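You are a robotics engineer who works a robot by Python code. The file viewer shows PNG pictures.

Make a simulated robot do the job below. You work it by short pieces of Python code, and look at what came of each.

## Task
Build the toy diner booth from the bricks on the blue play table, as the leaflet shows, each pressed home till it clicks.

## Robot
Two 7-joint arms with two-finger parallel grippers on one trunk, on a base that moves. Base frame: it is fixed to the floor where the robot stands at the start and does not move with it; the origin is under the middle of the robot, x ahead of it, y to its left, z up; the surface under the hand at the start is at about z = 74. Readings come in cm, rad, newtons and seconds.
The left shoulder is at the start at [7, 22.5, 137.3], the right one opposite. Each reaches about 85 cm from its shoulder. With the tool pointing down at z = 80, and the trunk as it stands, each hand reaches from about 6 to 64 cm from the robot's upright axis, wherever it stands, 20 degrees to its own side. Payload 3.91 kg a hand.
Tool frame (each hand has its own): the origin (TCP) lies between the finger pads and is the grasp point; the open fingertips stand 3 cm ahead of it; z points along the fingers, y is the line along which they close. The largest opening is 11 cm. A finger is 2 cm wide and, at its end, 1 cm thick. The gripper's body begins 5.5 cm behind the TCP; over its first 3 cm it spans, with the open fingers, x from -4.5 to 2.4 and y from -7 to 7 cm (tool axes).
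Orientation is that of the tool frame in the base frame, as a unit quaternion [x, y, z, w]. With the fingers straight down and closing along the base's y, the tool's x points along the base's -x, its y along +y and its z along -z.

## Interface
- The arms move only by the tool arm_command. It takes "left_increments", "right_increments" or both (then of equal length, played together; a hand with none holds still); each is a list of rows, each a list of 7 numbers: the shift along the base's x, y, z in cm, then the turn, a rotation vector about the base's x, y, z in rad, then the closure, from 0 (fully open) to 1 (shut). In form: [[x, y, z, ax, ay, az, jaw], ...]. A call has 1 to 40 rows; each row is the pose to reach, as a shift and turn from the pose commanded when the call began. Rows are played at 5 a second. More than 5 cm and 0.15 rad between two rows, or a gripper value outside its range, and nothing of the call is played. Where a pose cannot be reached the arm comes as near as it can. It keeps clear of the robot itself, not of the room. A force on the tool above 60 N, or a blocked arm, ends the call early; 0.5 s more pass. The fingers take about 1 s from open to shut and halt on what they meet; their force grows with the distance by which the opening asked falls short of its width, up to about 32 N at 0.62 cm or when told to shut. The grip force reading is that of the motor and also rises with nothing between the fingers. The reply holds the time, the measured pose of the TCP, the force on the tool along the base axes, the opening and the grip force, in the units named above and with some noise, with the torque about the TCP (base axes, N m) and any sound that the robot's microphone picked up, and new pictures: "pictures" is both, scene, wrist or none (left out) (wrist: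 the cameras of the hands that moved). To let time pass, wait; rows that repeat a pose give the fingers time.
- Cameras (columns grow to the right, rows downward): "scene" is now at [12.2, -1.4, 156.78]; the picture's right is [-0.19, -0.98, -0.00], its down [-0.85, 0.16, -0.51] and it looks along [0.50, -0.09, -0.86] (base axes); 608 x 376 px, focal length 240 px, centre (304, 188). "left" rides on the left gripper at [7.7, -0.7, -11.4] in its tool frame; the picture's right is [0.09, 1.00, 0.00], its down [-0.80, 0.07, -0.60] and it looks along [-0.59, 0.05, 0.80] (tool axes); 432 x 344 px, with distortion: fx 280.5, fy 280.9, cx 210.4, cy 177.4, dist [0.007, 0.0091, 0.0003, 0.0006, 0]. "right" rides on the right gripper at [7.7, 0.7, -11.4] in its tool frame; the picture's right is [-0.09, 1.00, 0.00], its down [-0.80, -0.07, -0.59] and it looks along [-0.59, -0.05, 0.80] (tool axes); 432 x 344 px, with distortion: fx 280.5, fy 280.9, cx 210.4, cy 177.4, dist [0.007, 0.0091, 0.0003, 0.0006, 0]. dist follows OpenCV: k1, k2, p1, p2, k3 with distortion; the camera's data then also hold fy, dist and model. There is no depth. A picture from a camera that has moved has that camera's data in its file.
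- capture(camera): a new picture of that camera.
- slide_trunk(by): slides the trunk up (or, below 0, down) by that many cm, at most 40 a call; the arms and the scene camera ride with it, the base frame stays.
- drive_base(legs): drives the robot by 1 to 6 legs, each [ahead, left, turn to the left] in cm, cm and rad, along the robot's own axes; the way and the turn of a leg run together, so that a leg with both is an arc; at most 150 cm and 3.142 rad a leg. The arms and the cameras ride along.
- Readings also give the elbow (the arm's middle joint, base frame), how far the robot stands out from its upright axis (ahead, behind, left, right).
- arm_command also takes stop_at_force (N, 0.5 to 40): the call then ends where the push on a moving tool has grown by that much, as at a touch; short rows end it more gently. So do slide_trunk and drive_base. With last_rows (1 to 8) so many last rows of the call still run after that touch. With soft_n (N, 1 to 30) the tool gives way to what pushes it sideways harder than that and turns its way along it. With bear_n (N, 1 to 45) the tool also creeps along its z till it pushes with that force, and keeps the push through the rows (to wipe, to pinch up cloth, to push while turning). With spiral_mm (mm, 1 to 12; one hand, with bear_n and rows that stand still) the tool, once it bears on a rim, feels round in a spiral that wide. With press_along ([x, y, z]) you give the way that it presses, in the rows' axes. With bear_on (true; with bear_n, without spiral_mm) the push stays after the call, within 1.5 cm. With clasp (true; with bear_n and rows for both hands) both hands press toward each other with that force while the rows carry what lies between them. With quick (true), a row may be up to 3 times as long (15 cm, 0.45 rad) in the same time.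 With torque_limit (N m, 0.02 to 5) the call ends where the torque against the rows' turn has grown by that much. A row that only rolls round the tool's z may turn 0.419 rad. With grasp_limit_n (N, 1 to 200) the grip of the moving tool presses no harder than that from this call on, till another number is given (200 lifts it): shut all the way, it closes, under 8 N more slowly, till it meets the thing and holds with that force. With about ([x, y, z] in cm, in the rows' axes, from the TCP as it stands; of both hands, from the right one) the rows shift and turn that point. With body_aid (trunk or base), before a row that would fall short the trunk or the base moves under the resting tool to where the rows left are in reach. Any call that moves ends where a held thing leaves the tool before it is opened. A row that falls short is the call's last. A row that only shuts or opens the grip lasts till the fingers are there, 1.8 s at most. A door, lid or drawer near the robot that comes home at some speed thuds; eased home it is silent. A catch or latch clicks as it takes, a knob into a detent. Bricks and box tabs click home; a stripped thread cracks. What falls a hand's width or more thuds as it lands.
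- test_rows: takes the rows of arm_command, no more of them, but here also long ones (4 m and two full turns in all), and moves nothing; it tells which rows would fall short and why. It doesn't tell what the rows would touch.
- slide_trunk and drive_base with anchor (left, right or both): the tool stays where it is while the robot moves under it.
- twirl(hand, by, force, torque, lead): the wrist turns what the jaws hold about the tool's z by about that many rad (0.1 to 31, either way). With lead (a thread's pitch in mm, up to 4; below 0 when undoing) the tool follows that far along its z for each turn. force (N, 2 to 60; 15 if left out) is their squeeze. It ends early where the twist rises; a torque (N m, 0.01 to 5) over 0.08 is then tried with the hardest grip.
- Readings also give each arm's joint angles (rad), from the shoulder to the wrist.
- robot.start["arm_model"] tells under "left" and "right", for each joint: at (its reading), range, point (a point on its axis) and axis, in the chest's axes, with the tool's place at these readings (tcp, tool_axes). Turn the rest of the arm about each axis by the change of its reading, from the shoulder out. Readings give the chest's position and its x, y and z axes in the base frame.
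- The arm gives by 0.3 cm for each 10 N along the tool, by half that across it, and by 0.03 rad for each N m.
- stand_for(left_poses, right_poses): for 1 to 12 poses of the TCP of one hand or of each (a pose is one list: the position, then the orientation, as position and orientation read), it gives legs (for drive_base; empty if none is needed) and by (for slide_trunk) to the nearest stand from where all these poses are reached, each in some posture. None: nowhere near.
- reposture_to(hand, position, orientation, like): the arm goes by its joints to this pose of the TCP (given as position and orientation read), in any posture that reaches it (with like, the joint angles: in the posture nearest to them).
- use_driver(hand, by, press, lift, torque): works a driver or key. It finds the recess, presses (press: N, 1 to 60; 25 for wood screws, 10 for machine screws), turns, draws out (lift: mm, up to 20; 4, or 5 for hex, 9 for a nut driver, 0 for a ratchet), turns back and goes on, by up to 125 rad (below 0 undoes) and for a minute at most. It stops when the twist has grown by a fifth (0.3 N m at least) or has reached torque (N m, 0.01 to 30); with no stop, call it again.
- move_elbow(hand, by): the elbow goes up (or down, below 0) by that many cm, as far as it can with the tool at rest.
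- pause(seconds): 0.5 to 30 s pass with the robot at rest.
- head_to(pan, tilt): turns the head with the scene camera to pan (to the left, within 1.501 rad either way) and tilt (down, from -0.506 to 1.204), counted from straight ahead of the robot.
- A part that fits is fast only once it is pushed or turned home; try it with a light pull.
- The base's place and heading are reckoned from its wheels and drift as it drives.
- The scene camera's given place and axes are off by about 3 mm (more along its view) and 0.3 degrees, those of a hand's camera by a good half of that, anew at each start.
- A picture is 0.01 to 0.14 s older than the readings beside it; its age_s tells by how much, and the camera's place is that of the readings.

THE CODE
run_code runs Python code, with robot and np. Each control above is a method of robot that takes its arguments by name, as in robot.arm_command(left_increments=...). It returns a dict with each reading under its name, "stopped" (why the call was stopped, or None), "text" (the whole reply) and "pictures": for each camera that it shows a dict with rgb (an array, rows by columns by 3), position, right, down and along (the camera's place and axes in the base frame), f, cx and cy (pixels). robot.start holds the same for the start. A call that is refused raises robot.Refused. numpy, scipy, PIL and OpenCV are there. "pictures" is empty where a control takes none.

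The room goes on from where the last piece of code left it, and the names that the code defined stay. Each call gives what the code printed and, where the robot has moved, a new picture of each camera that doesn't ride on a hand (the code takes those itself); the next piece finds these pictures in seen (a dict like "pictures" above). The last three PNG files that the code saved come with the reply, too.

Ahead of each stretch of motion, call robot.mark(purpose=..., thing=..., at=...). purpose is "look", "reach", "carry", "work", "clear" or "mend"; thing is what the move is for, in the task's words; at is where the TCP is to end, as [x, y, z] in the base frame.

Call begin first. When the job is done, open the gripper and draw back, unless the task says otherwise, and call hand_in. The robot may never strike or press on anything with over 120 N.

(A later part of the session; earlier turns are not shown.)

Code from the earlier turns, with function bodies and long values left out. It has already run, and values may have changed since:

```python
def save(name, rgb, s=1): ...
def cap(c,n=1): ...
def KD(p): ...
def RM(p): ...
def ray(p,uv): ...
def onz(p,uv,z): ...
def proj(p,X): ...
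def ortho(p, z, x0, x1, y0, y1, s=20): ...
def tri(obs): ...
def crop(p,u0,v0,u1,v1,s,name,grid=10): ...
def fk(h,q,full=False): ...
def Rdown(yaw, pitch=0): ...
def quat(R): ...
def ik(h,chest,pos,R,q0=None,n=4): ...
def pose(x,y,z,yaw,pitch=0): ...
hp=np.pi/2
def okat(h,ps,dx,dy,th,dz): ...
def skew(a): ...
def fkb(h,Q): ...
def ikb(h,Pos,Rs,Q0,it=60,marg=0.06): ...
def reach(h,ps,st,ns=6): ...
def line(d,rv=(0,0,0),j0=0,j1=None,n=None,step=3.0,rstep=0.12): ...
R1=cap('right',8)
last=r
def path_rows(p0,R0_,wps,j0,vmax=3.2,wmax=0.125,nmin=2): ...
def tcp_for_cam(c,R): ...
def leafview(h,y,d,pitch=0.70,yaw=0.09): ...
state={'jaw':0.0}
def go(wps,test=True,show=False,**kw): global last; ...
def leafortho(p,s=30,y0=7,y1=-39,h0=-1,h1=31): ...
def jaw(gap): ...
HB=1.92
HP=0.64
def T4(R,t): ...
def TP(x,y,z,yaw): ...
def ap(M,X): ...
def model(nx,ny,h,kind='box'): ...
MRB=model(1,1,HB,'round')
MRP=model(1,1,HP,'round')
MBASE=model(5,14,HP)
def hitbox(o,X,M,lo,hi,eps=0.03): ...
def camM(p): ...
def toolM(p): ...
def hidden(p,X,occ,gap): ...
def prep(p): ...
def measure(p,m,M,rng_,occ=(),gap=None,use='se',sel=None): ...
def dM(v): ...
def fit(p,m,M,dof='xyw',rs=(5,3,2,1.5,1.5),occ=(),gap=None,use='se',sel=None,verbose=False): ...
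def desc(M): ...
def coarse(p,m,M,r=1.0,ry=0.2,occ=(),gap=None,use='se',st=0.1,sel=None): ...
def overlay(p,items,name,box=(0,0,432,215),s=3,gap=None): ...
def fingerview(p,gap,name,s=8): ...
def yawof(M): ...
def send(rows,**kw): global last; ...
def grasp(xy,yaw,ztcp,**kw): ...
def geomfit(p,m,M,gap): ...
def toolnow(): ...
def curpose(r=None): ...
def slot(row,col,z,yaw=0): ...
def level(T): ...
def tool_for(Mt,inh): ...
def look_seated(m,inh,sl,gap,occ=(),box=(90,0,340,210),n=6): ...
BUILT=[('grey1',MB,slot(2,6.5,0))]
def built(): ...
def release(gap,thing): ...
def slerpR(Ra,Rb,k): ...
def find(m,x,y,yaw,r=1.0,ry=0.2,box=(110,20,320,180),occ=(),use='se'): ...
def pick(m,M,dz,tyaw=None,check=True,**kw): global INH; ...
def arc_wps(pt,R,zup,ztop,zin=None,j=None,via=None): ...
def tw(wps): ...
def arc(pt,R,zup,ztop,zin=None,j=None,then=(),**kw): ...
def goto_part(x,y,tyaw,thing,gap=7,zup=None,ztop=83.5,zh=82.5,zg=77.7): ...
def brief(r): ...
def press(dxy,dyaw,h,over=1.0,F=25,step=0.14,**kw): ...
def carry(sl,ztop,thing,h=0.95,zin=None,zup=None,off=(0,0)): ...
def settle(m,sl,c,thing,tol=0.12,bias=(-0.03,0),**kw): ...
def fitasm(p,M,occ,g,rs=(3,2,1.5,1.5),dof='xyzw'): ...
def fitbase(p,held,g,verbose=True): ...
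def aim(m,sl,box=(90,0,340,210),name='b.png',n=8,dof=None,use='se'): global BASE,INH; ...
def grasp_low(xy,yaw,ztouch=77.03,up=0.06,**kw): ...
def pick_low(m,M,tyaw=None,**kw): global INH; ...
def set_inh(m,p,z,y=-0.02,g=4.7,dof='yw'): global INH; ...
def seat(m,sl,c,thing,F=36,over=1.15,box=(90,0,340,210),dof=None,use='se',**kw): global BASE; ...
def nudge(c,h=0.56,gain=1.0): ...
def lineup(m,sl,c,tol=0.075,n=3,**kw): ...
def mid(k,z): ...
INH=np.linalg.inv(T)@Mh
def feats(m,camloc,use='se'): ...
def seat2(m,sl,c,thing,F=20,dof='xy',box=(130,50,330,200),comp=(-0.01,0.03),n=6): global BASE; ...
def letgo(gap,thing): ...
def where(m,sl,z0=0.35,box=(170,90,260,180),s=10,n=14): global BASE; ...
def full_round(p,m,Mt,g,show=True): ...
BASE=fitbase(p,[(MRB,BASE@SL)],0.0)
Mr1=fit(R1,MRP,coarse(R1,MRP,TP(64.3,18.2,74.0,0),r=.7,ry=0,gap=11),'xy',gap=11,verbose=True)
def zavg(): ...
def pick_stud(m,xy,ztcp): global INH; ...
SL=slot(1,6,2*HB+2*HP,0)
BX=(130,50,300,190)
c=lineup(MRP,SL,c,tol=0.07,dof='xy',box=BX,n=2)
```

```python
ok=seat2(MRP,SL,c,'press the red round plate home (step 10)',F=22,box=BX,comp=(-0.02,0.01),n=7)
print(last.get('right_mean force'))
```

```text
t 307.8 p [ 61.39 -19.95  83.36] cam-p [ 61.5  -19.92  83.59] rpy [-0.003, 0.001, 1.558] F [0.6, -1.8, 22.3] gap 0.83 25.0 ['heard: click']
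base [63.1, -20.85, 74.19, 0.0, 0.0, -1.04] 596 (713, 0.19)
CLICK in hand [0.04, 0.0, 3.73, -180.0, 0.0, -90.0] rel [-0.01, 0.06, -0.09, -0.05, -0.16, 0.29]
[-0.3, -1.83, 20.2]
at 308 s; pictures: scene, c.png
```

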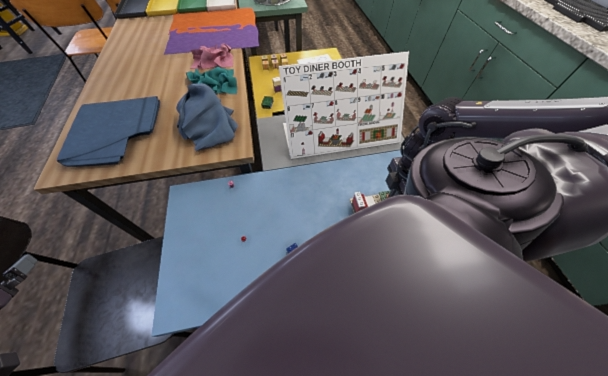

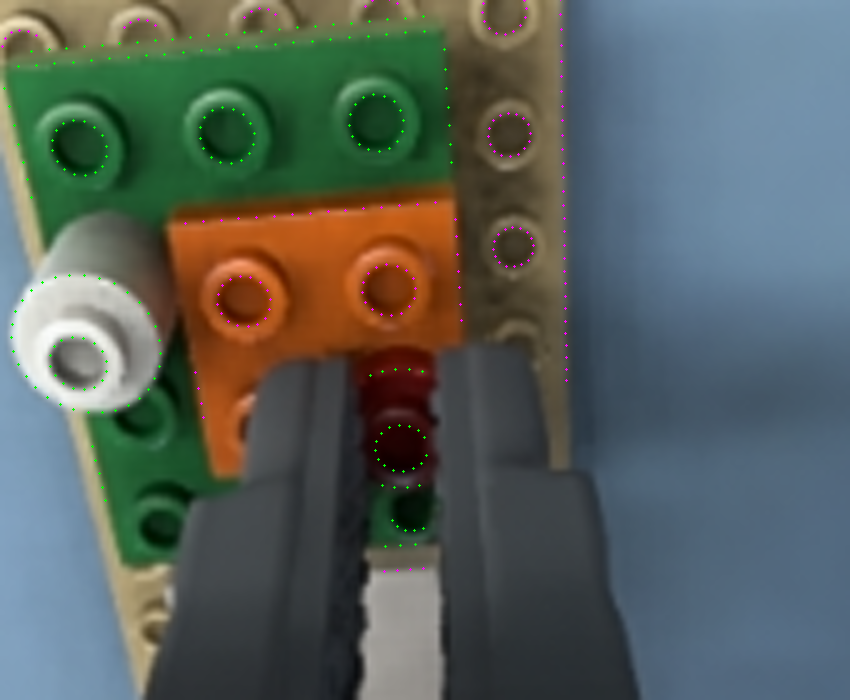

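```python
BUILT.append(('redround1',MRP,SL))
def letgo(gap,thing):
    fz=last['right_wrist_force'][2];robot.mark(purpose='clear',thing=thing,at=curpose()[0].tolist())
    up=max(0,fz)*0.034
    return send(([[0,0,up,0,0,0,1.]] if up>0.05 else [])+[[0,0,up+.05,0,0,0,jaw(gap)]])
letgo(1.7,'red round plate, clicked home')
goto_part(79.3,27.6,hp,'pink round brick (step 10)',gap=2.6,zup=85.8,ztop=86.3,zh=80.6,zg=79.1)
M=find(MRB,79.3,27.6,0,r=.8,ry=0,box=(150,70,280,170))
```

```text
t 309.2 p [ 61.34 -19.84  83.54] cam-p [ 61.34 -19.91  83.5 ] rpy [0.007, -0.001, 1.556] F [-0.1, 0.3, 0.8] gap 1.73 0.0 []
t 314.1 p [79.31 27.48 80.54] cam-p [79.29 27.61 80.5 ] rpy [-0.0, 0.0, 1.565] F [-0.2, 0.8, 0.2] gap 2.51 0.1 []
[1.456, 0.422, -1.946, 1.061, -1.147, 0.103, 1.297]
fit [79.8, 27.48, 74.07, 0.0, 0.0, 0.0] (69, 0.25) [(1, 0.02), (2, 0.22), (3, -0.14)]
fit [79.82, 27.61, 73.79, 0.0, 0.0, 0.0] (68, 0.21) [(1, -0.04), (2, 0.12), (3, 0.02)]
at 314 s; pictures: scene, a.png
```

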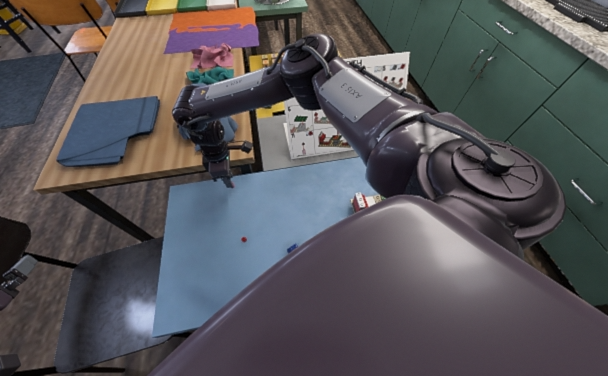

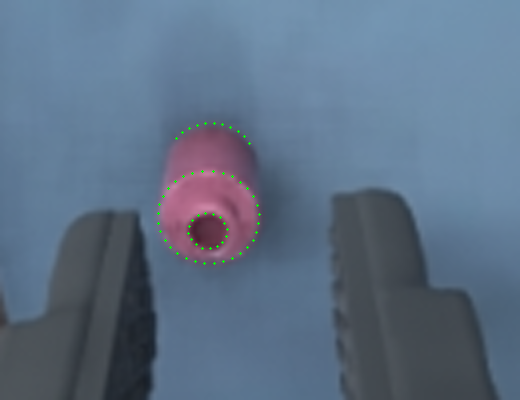

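```python
def pick_stud2(m,xy):
    global INH
    ztcp=77.84+m['h']-HP
    p0,Rc=curpose();dz=ztcp-zavg()
    rows=path_rows(p0,Rc,[((xy[0],xy[1],p0[2]+dz*.55),Rdown(hp),None),((xy[0],xy[1],p0[2]+dz),Rdown(hp),jaw(2.1))],state['jaw'],vmax=0.5)
    b=rows[-1];rows+=[b[:],b[:6]+[jaw(1.08)]]
    for k in range(1,8): rows.append([b[0],b[1],b[2]-.08*k]+b[3:6]+[jaw(1.08)])
    e=rows[-1];rows+=[[e[0],e[1],e[2]+.04]+e[3:6]+[jaw(1.08)],[e[0],e[1],e[2]+.04]+e[3:6]+[1.]]
    r=send(rows,stop_at_force=2.5,last_rows=2,grasp_limit_n=22)
    p=cap('right',12);T=toolM(p);g=last['right_finger_gap']
    INH=T4(Rdown(hp).T,[0,-0.02,3.02+m['h']])
    M0=coarse(p,m,T@INH,r=.35,ry=0,st=.05,gap=g)
    Mh=fit(p,m,M0,'xy',rs=(2,1.5,1.5),gap=g,verbose=True);fit(p,m,Mh,'xyz',rs=(1.5,1.5),gap=g,verbose=True)
    INH=np.linalg.inv(T)@Mh;print('in hand',desc(INH),'by height',zavg()-74.04);pick.p=p
    pb=dict(p);pb['rgb']=np.clip(p['rgb']*1.3,0,255).astype(np.uint8);overlay(pb,[(m,Mh)],'a.png',(175,90,250,165),10)
    return g
MPK=model(1,1,HB,'round');MPK['a']=MPK['b']=0.77
g=pick_stud2(MPK,(79.8,27.52))
```

```text
t 319.5 p [79.77 27.43 78.96] cam-p [79.87 27.43 79.03] rpy [-0.005, 0.002, 1.574] F [0.1, -0.2, -0.9] gap 0.84 17.5 ['a touch in row 14; it went on from row 16']
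fit [79.91, 27.43, 74.09, -0.13, -0.27, 0.18] (35, 0.22) [(1, 0.01), (2, 0.17), (3, -0.03)]
fit [79.91, 27.47, 74.01, -0.13, -0.27, 0.18] (35, 0.19) [(1, -0.06), (2, 0.11), (3, 0.03)]
in hand [-0.02, -0.01, 4.94, 180.0, 0.0, -90.0] by height 4.952995685342003
at 320 s; pictures: scene, a.png
```

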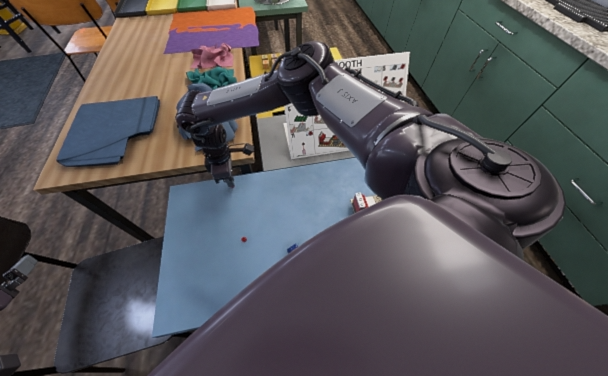

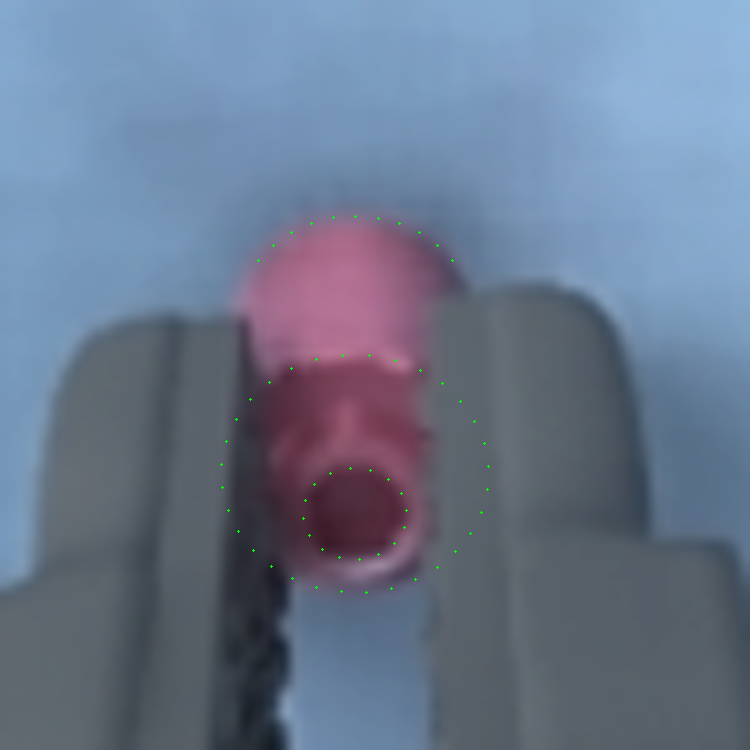

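```python
SL=slot(3,7,3*HB+HP,0);BASE[2,3]=74.06
carry(SL,88.2,'pink round brick onto the white round brick (step 10)',zup=82.0,h=0.85,zin=87.9)
c=aim(MPK,SL,dof='xy',box=BX);print(c)
c=lineup(MPK,SL,c,tol=0.07,dof='xy',box=BX,n=2)
print('tilt',desc(np.linalg.inv(BASE@SL)@fit(aim.p,MPK,aim.Mh,'xyuv',rs=(1.5,1.5),gap=.84)))
overlay(aim.p,[(MPK,aim.Mh),(MBASE,BASE)]+built(),'b.png',BX,6,gap=.8)
```

```text
t 324.8 p [ 64.56 -21.77  86.72] cam-p [ 64.75 -21.77  86.85] rpy [0.003, 0.001, 1.555] F [-0.1, 0.1, 0.4] gap 0.84 17.1 []
base [63.09, -20.97, 74.13, 0.0, 0.0, -1.1] 688 (834, 0.19)
in hand [-0.02, -0.01, 4.94, 180.0, 0.0, -90.0] (34, 0.36) rel [0.07, 0.06, 0.74, -0.03, 0.17, 0.2]
(array([-0.07, -0.05]), 0, 0.7423301639331896)
tilt [0.06, 0.06, 0.74, 0.15, 0.38, 0.2]
at 325 s; pictures: scene, b.png
```

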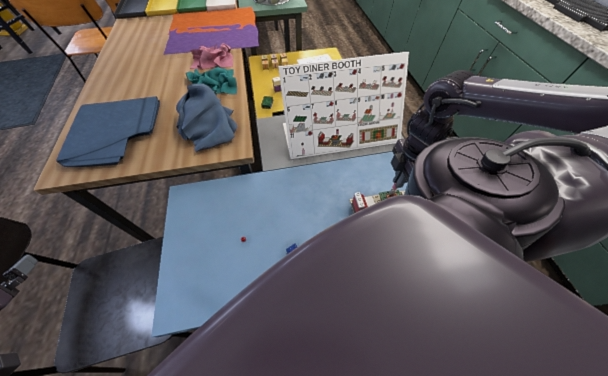

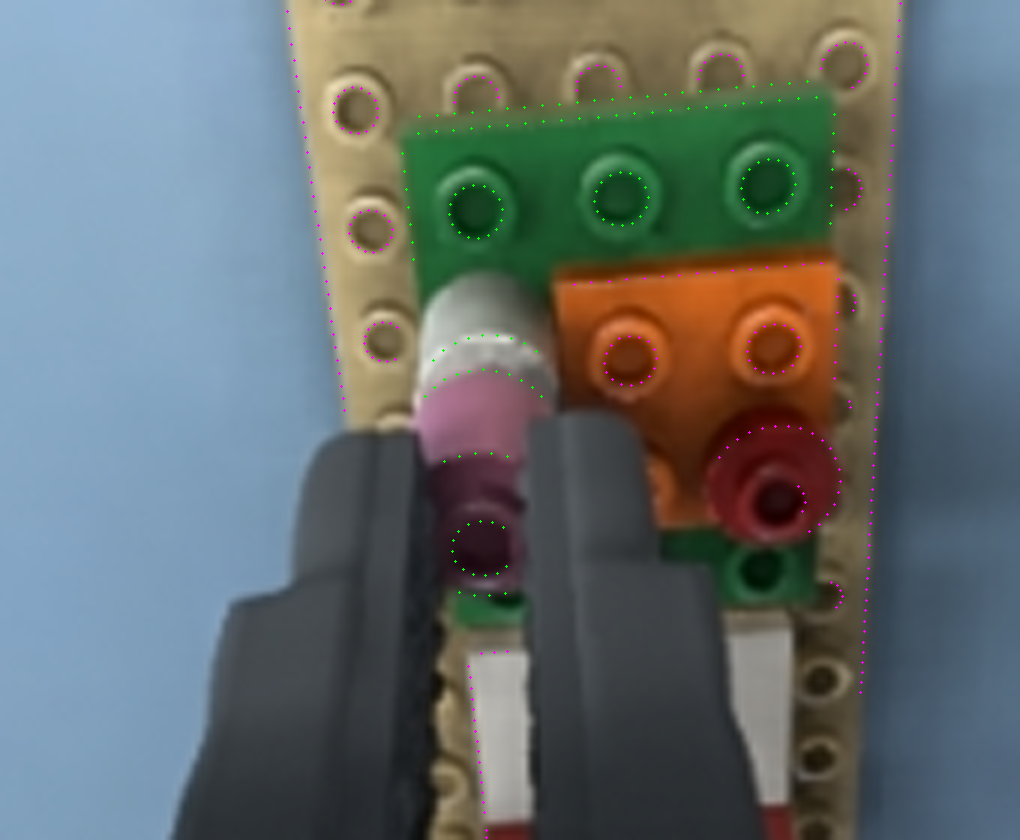

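```python
nudge(c,h=0.52);c=aim(MPK,SL,dof='xy',box=BX);print(c)
ok=False
if np.abs(c[0]).max()<0.075:
    ok=seat2(MPK,SL,c,'press the pink round brick home (step 10)',F=22,box=BX,comp=(-0.02,0.0),n=7)
    print(last.get('right_mean force'))
```

```text
t 325.3 p [ 64.48 -21.54  86.68] cam-p [ 64.57 -21.66  86.75] rpy [0.001, 0.001, 1.556] F [-0.5, 0.8, 0.3] gap 0.84 17.3 []
base [62.95, -20.94, 74.08, 0.0, 0.0, -1.04] 708 (832, 0.18)
in hand [-0.02, -0.01, 4.94, -180.0, 0.0, -90.0] (33, 0.29) rel [0.04, 0.13, 0.69, -0.05, 0.07, 0.19]
(array([-0.04, -0.13]), 0, 0.6934446505186855)
at 325 s; pictures: scene, b.png
```

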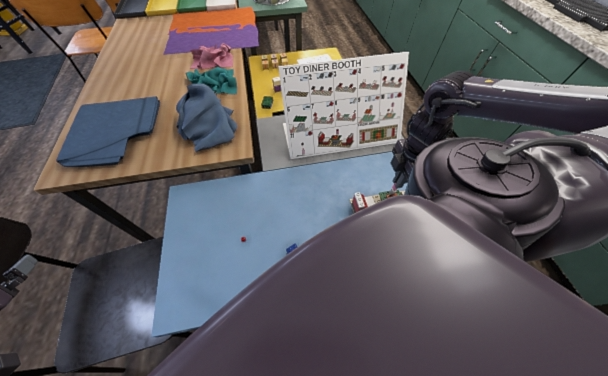

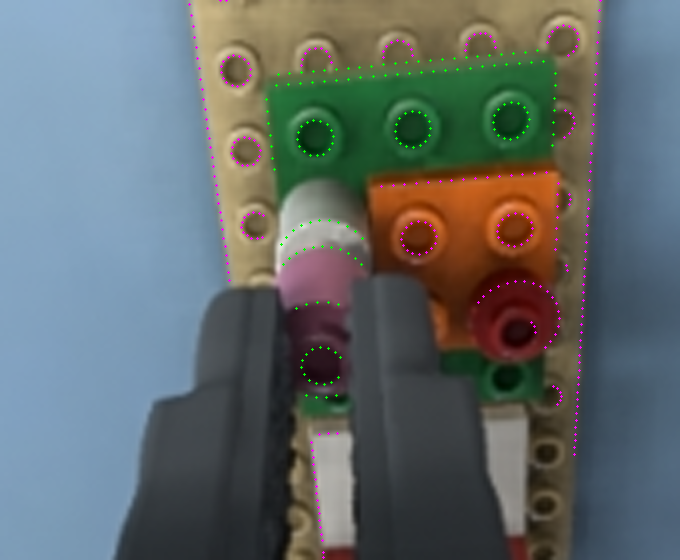

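```python
c=lineup(MPK,SL,c,tol=0.07,dof='xy',box=BX,n=2)
ok=False
if np.abs(c[0]).max()<0.075:
    ok=seat2(MPK,SL,c,'press the pink round brick home (step 10)',F=22,box=BX,comp=(-0.02,-0.01),n=7)
    print(last.get('right_mean force'))
```

```text
t 325.9 p [ 64.38 -21.81  86.52] cam-p [ 64.51 -21.75  86.44] rpy [0.001, -0.002, 1.556] F [-0.1, 0.4, -1.1] gap 0.84 17.0 []
base [62.99, -20.87, 73.93, 0.0, 0.0, -1.03] 674 (819, 0.19)
in hand [-0.03, -0.02, 4.94, 180.0, 0.0, -90.0] (33, 0.22) rel [-0.06, -0.02, 0.53, 0.1, 0.08, 0.17]
(array([0.06, 0.02]), 0, 0.527318219173452)
t 327.7 p [ 64.57 -21.76  85.95] cam-p [ 64.59 -21.76  85.88] rpy [-0.004, 0.003, 1.554] F [-0.6, -1.9, 20.3] gap 0.83 17.7 ['heard: click']
base [63.01, -20.95, 73.97, 0.0, 0.0, -1.11] 675 (816, 0.19)
CLICK in hand [-0.05, -0.01, 4.94, -180.0, 0.0, -90.0] rel [0.03, 0.05, -0.07, -0.19, -0.23, 0.17]
[-0.06, -1.4, 20.29]
at 328 s; pictures: scene, b.png, c.png
```

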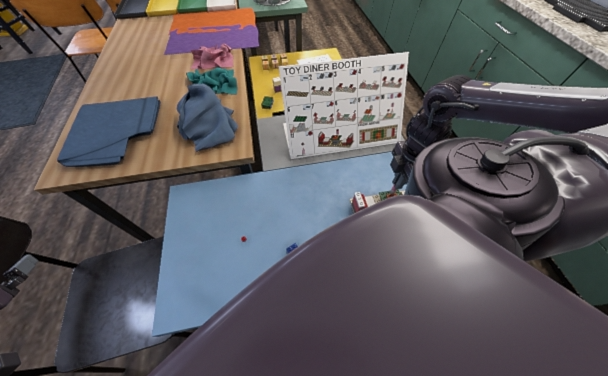

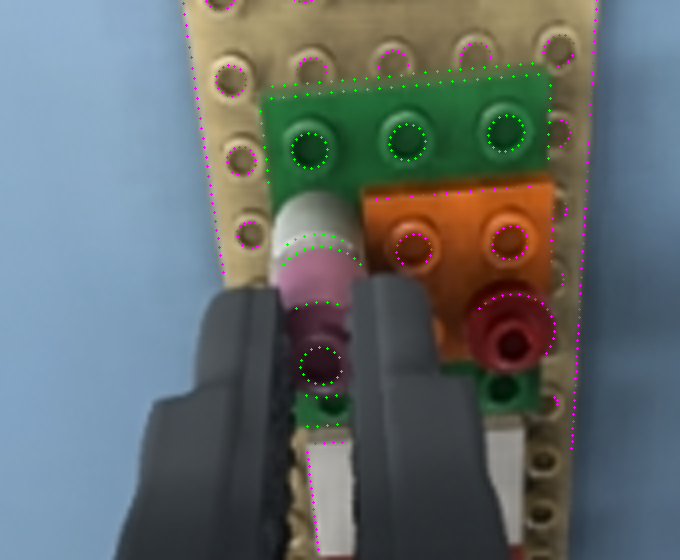

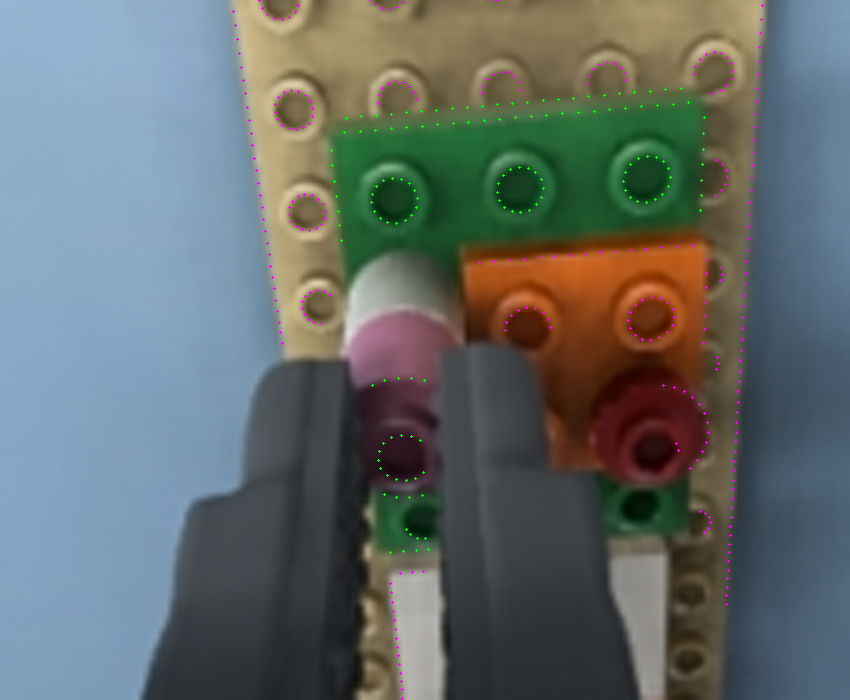

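```python
BUILT.append(('pink',MPK,SL))
letgo(1.9,'pink round brick, clicked home')
goto_part(60.18,24.68,hp,'last red round plate (step 11)',gap=2.6,zup=87.6,ztop=87.8,zh=79.3,zg=77.8)
M=find(MRP,60.18,24.68,0,r=.6,ry=0,box=(150,70,280,170))
assert find.q[0]>50 and find.q[1]<0.4
g=pick_stud2(MRP,M[:2,3]+[0,.03])
```

```text
t 328.6 p [ 64.46 -21.88  85.79] cam-p [ 64.69 -21.88  85.92] rpy [0.0, 0.001, 1.556] F [0.2, 0.8, -0.3] gap 1.95 0.0 []
t 333.5 p [59.98 24.74 79.2 ] cam-p [60.03 24.7  79.3 ] rpy [-0.003, -0.006, 1.57] F [0.0, 0.0, 0.2] gap 2.52 0.1 []
[1.443, 0.531, -1.986, 1.784, -1.115, -0.213, 1.836]
fit [60.34, 24.66, 74.07, 0.0, 0.0, 0.0] (62, 0.19) [(1, -0.03), (2, 0.49), (3, -0.09)]
fit [60.34, 24.7, 74.0, 0.0, 0.0, 0.0] (64, 0.21) [(1, -0.05), (2, 0.44), (3, -0.02)]
t 337.5 p [60.37 24.76 77.6 ] cam-p [60.35 24.71 77.68] rpy [0.005, 0.001, 1.572] F [-0.1, 0.4, 2.0] gap 0.81 21.4 ['a touch in row 12; it went on from row 15']
fit [60.34, 24.58, 74.02, -0.06, 0.29, 0.09] (30, 0.2) [(1, -0.01), (2, 0.2), (3, -0.18)]
fit [60.36, 24.68, 73.83, -0.06, 0.29, 0.09] (31, 0.17) [(1, -0.02), (2, 0.07), (3, -0.05)]
in hand [0.12, -0.01, 3.66, 180.0, 0.0, -90.0] by height 3.599131262970147
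at 338 s; pictures: scene, a.png
```

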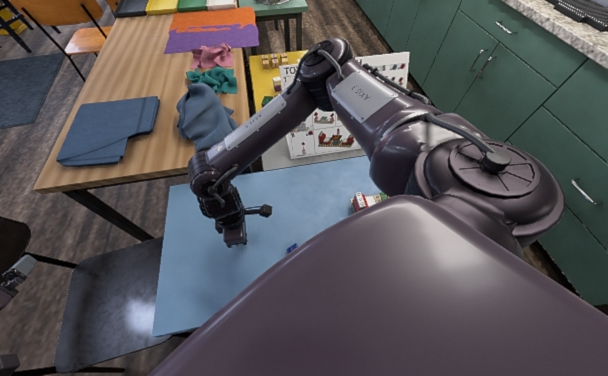

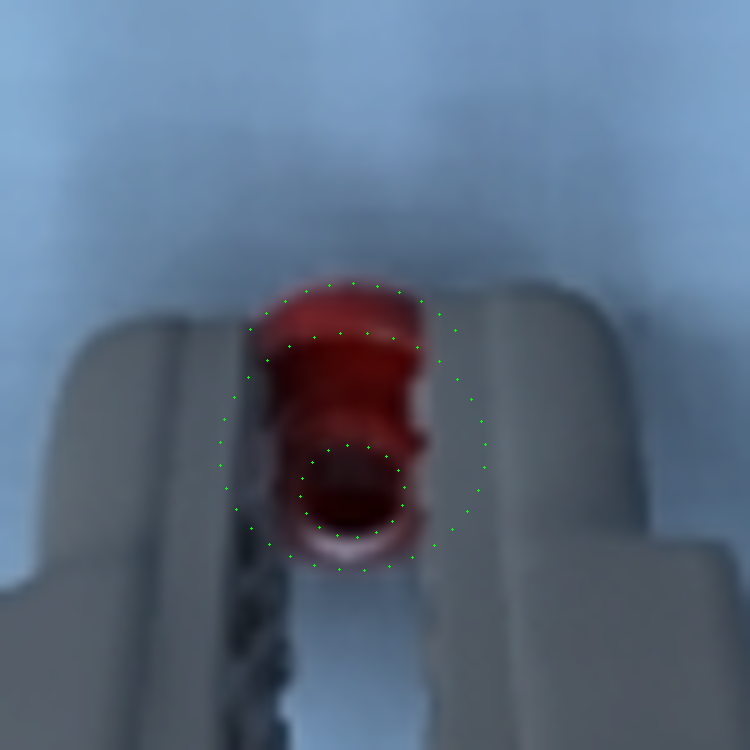

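```python
set_inh(MRP,pick.p,3.63,y=-0.01,g=.81,dof='xy')
SL=slot(3,7,4*HB+HP,0);BASE[2,3]=74.06
carry(SL,88.7,'red round plate onto the pink round brick (step 11)',zup=81.0,h=0.85,zin=88.4)
c=aim(MRP,SL,dof='xy',box=BX);print(c)
c=lineup(MRP,SL,c,tol=0.065,dof='xy',box=BX,n=3)
overlay(aim.p,[(MRP,aim.Mh),(MBASE,BASE)]+built(),'b.png',BX,6,gap=.8)
```

```text
in hand [0.14, -0.01, 3.63, -180.0, 0.0, -90.0] (30, 0.22)
t 342.4 p [ 64.41 -21.61  87.6 ] cam-p [ 64.7  -21.74  87.56] rpy [-0.0, 0.004, 1.555] F [-0.6, -0.7, -0.5] gap 0.81 21.7 []
base [63.08, -21.03, 73.95, 0.0, 0.0, -1.02] 710 (867, 0.18)
in hand [0.13, -0.01, 3.63, -180.0, 0.0, -90.0] (24, 0.15) rel [0.05, -0.02, 1.02, -0.23, -0.02, 0.1]
(array([-0.05,  0.02]), 0, 1.0177491716938363)
t 343.0 p [ 64.42 -21.62  87.15] cam-p [ 64.46 -21.64  87.27] rpy [0.002, 0.006, 1.555] F [0.7, 0.4, 0.4] gap 0.81 21.1 []
base [62.96, -20.97, 74.09, 0.0, 0.0, -1.02] 693 (828, 0.18)
in hand [0.13, -0.01, 3.63, -180.0, 0.0, -90.0] (26, 0.24) rel [-0.08, 0.0, 0.59, -0.33, 0.12, 0.1]
(array([ 0.08, -0.  ]), 0, 0.5914217953193344)
t 343.5 p [ 64.51 -21.62  87.  ] cam-p [ 64.6  -21.54  87.15] rpy [-0.001, 0.005, 1.555] F [0.6, 1.2, 1.5] gap 0.81 20.8 []
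base [63.11, -20.86, 74.09, 0.0, 0.0, -0.97] 714 (851, 0.17)
in hand [0.13, -0.01, 3.63, -180.0, 0.0, -90.0] (25, 0.22) rel [-0.09, -0.0, 0.47, -0.27, -0.06, 0.09]
(array([0.09, 0.  ]), 0, 0.4731672100191844)
t 344.1 p [ 64.69 -21.66  87.2 ] cam-p [ 64.56 -21.63  87.22] rpy [-0.0, 0.004, 1.554] F [-0.3, 0.1, 0.9] gap 0.81 21.6 []
base [62.97, -20.91, 74.07, 0.0, 0.0, -1.05] 712 (850, 0.17)
in hand [0.13, -0.01, 3.63, -180.0, 0.0, -90.0] (26, 0.19) rel [0.02, -0.03, 0.56, -0.23, -0.01, 0.09]
(array([-0.02,  0.03]), 0, 0.564156929516983)
at 344 s; pictures: scene, b.png
```

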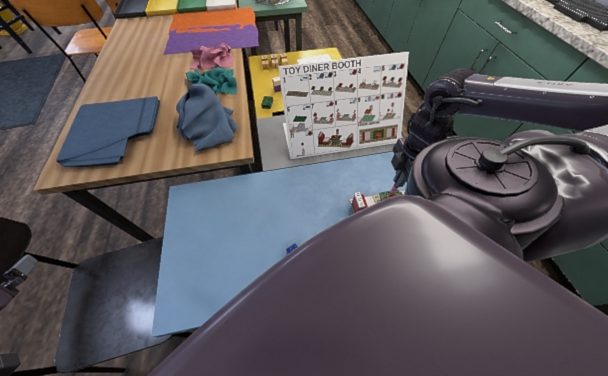

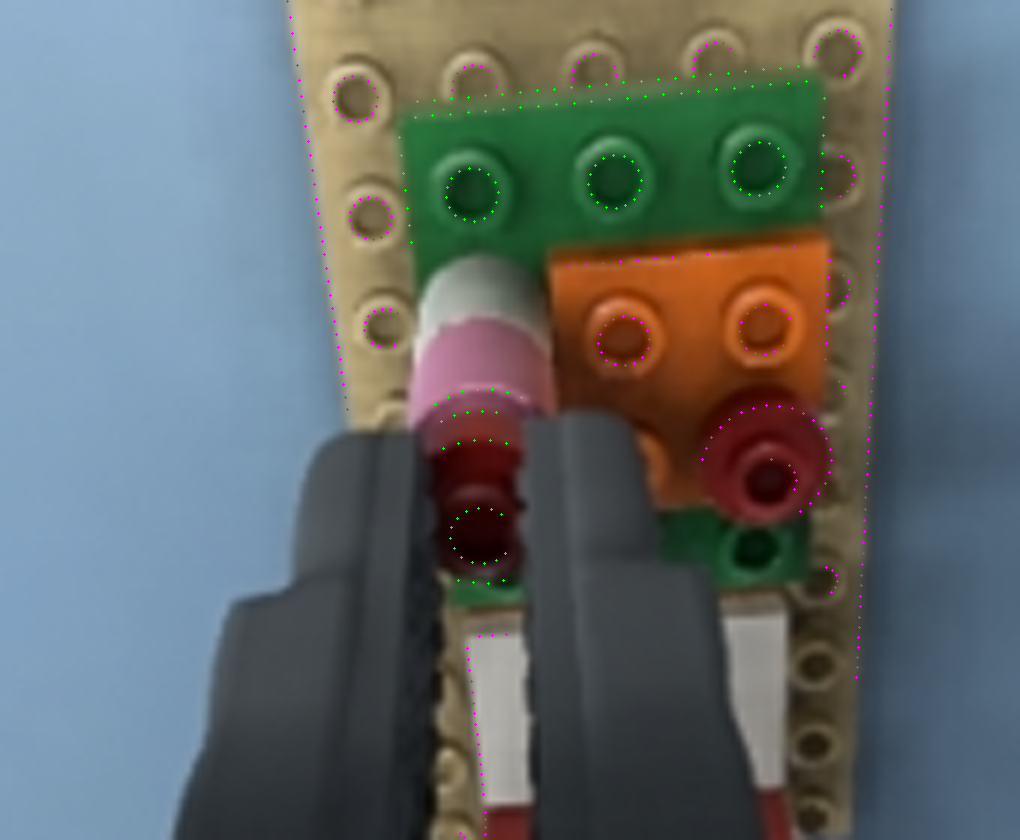

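```python
ok=seat2(MRP,SL,(np.array([-0.02,0.0]),0,c[2]),'press the red round plate home (step 11)',F=22,box=BX,comp=(-0.02,-0.01),n=7)
print(last.get('right_mean force'))
```

```text
t 345.9 p [ 64.56 -21.49  86.99] cam-p [ 64.61 -21.51  87.11] rpy [-0.003, 0.007, 1.556] F [-0.1, -0.6, 20.3] gap 0.82 22.1 []
base [62.89, -20.9, 74.13, 0.0, 0.0, -0.97] 700 (867, 0.19)
no click in hand [0.1, -0.03, 3.63, -180.0, 0.0, -90.0] rel [0.17, 0.08, 0.39, -0.41, -0.15, 0.1]
[0.53, -0.51, 20.78]
at 346 s; pictures: scene, c.png
```

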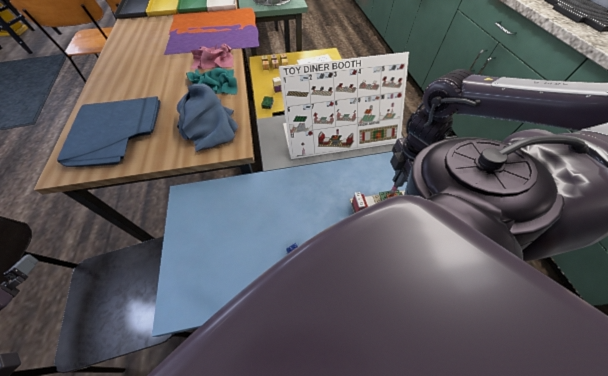

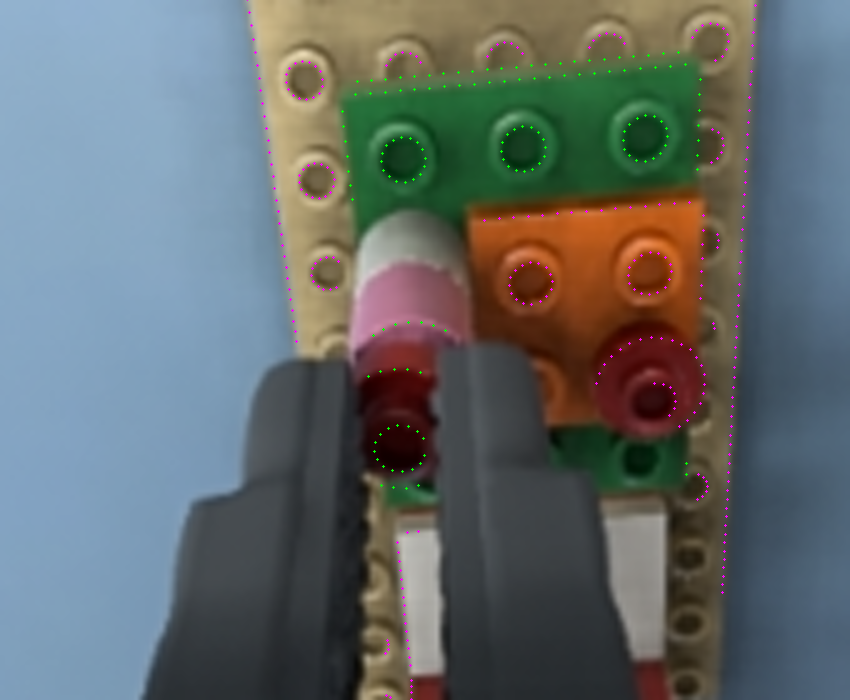

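```python
robot.mark(purpose='mend',thing='line the red round plate up with the pink stud again',at=(curpose()[0]+[-.17,-.08,.12]).tolist())
send([[0,0,0.45,0,0,0,1],[-0.04,-0.01,0.85,0,0,0,1],[-0.09,-0.04,0.85,0,0,0,1]])
c=aim(MRP,SL,dof='xy',box=BX);print(c)
```

```text
t 346.8 p [ 64.5  -21.6   87.02] cam-p [ 64.62 -21.61  87.05] rpy [0.001, 0.005, 1.553] F [0.4, -0.2, -0.9] gap 0.82 21.9 []
base [63.01, -20.9, 74.08, 0.0, 0.0, -1.31] 723 (852, 0.17)
in hand [0.11, -0.0, 3.63, -180.0, 0.0, -90.0] (21, 0.21) rel [0.02, -0.0, 0.38, -0.28, 0.04, 0.31]
(array([-0.02,  0.  ]), 0, 0.38457898254108613)
at 347 s; pictures: scene, b.png
```

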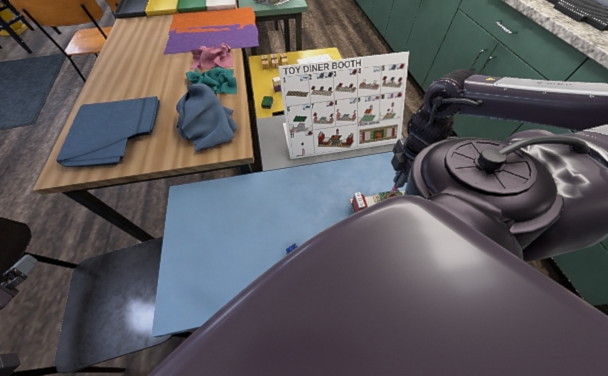

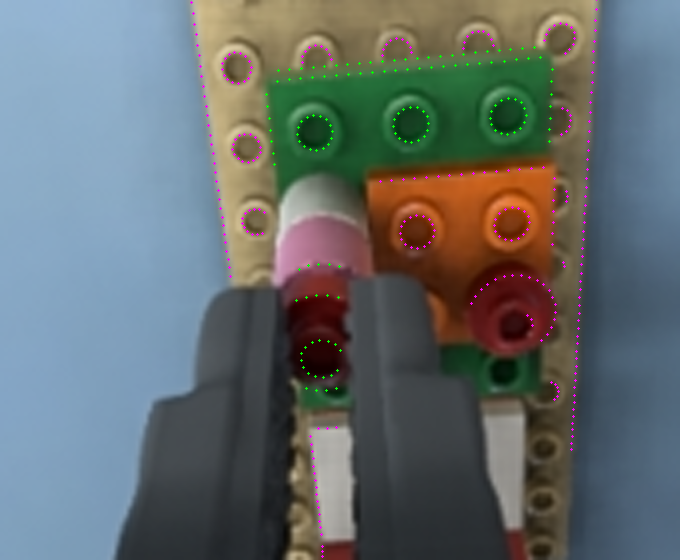

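```python
ok=seat2(MRP,SL,(np.array([-0.04,-0.01]),0,c[2]),'press the red round plate home (step 11)',F=22,box=BX,comp=(-0.04,-0.02),n=7)
print(last.get('right_mean force'))
```

```text
t 348.6 p [ 64.46 -21.78  86.48] cam-p [ 64.47 -21.66  86.51] rpy [-0.005, 0.007, 1.555] F [0.8, -0.6, 19.5] gap 0.85 21.9 ['heard: click']
base [62.88, -20.95, 73.97, 0.0, 0.0, -1.24] 685 (840, 0.19)
CLICK in hand [0.1, -0.02, 3.63, -180.0, 0.0, -90.0] rel [0.05, -0.0, -0.04, -0.38, -0.3, 0.33]
[0.17, -1.58, 20.7]
at 349 s; pictures: scene, c.png
```

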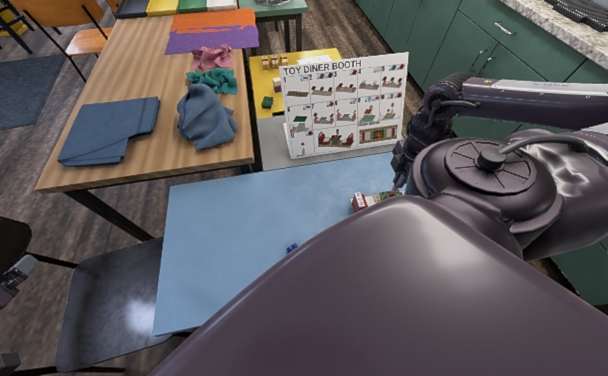

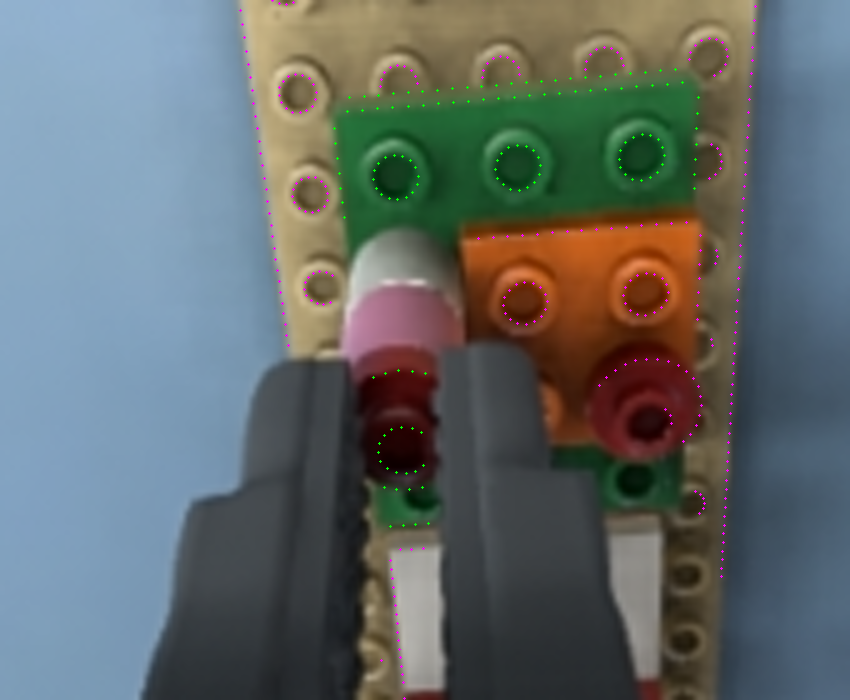

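```python
BUILT.append(('redround2',MRP,SL))
letgo(2.2,'red round plate, clicked home')
p0,Rc=curpose()
for pt in ([61.5,-22,94],[62.5,-23,93],[63.5,-24,92]):
    w=[(p0+[0,0,2.2],Rc,jaw(3.5)),(np.array(pt,float),Rdown(0.09,0.1),0.0)]
    tx=tw(w);print(tx[:120])
    if tx.startswith('every'): break
robot.mark(purpose='clear',thing='finished toy diner booth',at=pt)
go(w,grasp_limit_n=200)
F1=cap('right',16)
BASE=fitbase(F1,[],11.0)
for n,m,s in BUILT:
    try:
        oc=[(m2,BASE@s2) for n2,m2,s2 in BUILT if n2!=n]
        d=measure(F1,m,BASE@s,2,oc,11.0)
        print(n,None if d is None else (len(d['off']),round(float(np.median(np.abs(d['off']))),2) if len(d['off']) else None))
    except Exception as e: print(n,e)
save('a.png',F1['rgb'][:200,40:390][::-1,::-1],4)
overlay(F1,[(MBASE,BASE)]+built(),'b.png',(40,0,390,200),4,gap=11)
```

```text
t 349.5 p [ 64.57 -21.7   86.41] cam-p [ 64.47 -21.74  86.52] rpy [-0.003, 0.002, 1.549] F [-0.9, 0.3, 0.0] gap 2.23 0.1 []
every row is in reach
t 354.4 p [ 61.41 -21.89  93.95] cam-p [ 61.46 -21.99  94.  ] rpy [-0.003, -0.099, 0.09] F [-0.1, 0.2, 0.4] gap 10.92 0.1 []
base [62.76, -20.87, 74.07, 0.0, 0.0, -1.26] 1664 (2035, 0.18)
grey1 (29, 0.13)
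brownR (21, 0.3)
brownL (20, 0.35)
redL (50, 0.12)
redR (24, 0.31)
tileL (53, 0.25)
tileR (52, 0.17)
grey2 (12, 0.25)
red2R (12, 0.3)
red2L (15, 0.11)
green (275, 0.18)
slopeR (48, 0.21)
slopeL (48, 0.28)
capL (140, 0.17)
capR (142, 0.14)
orange (126, 0.12)
white None
redround1 (53, 0.31)
pink None
redround2 (47, 0.6)
at 354 s; pictures: scene, a.png, b.png
```

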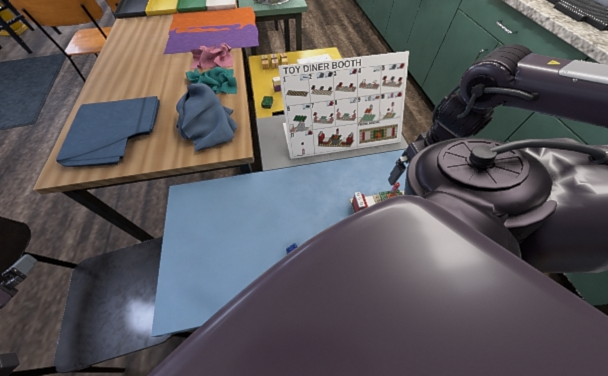

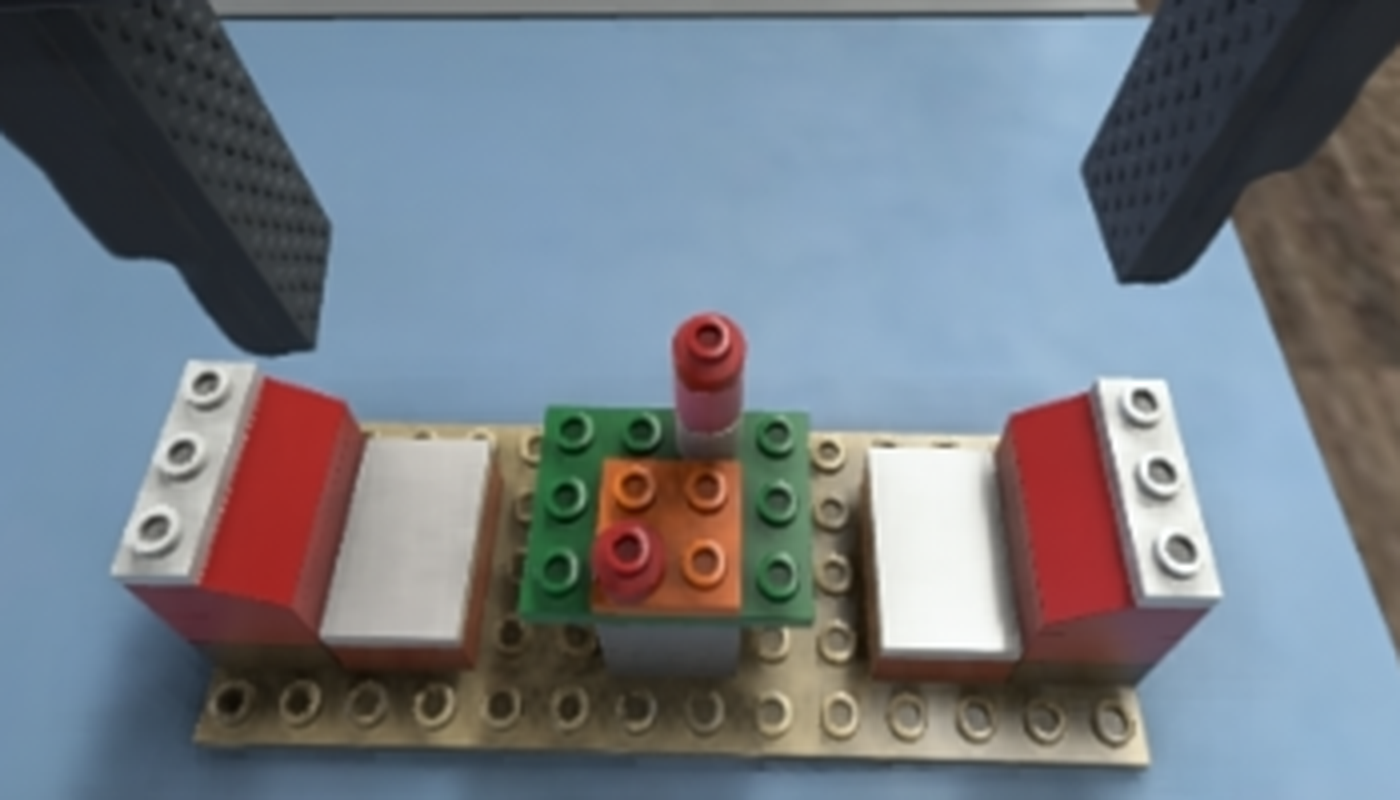

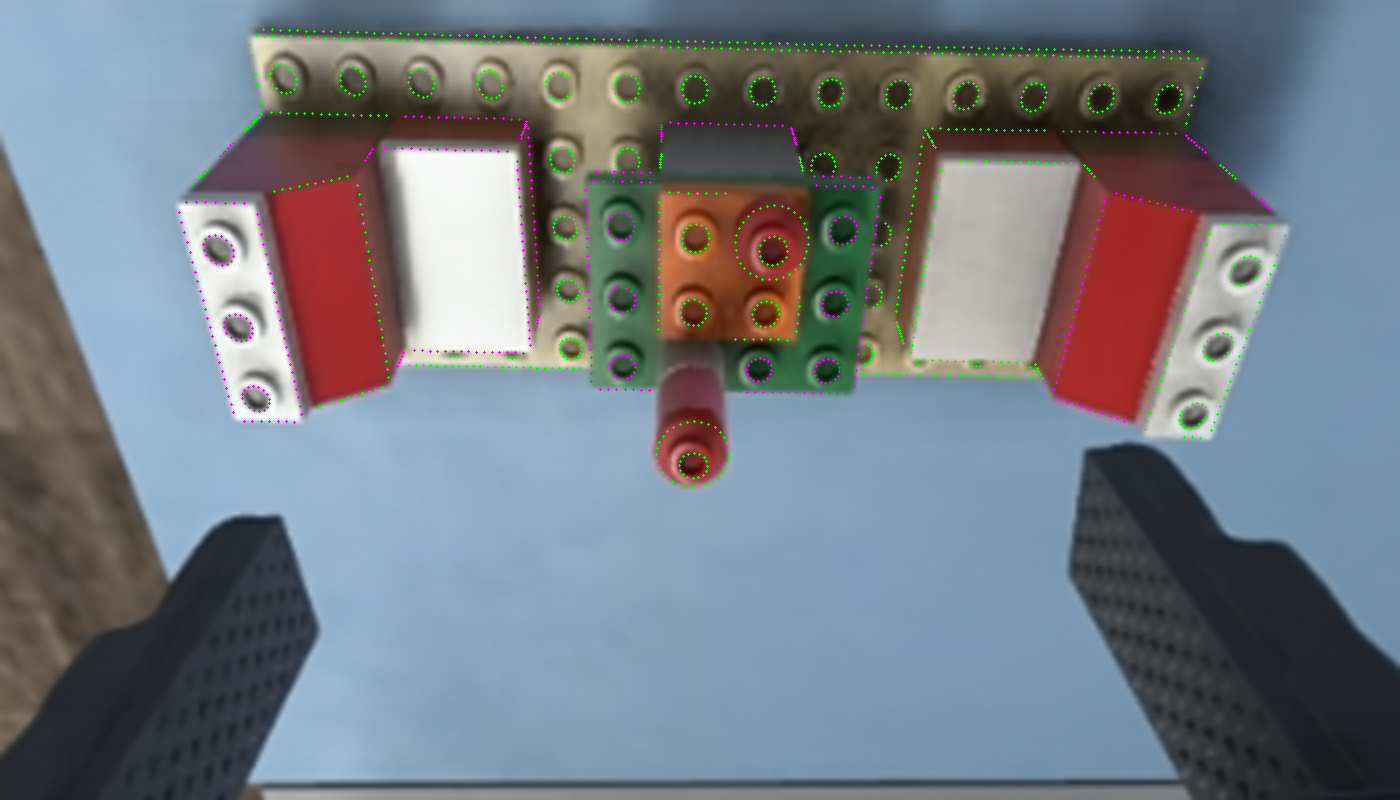

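Request:
hand_in()

```text
Handed in.
```

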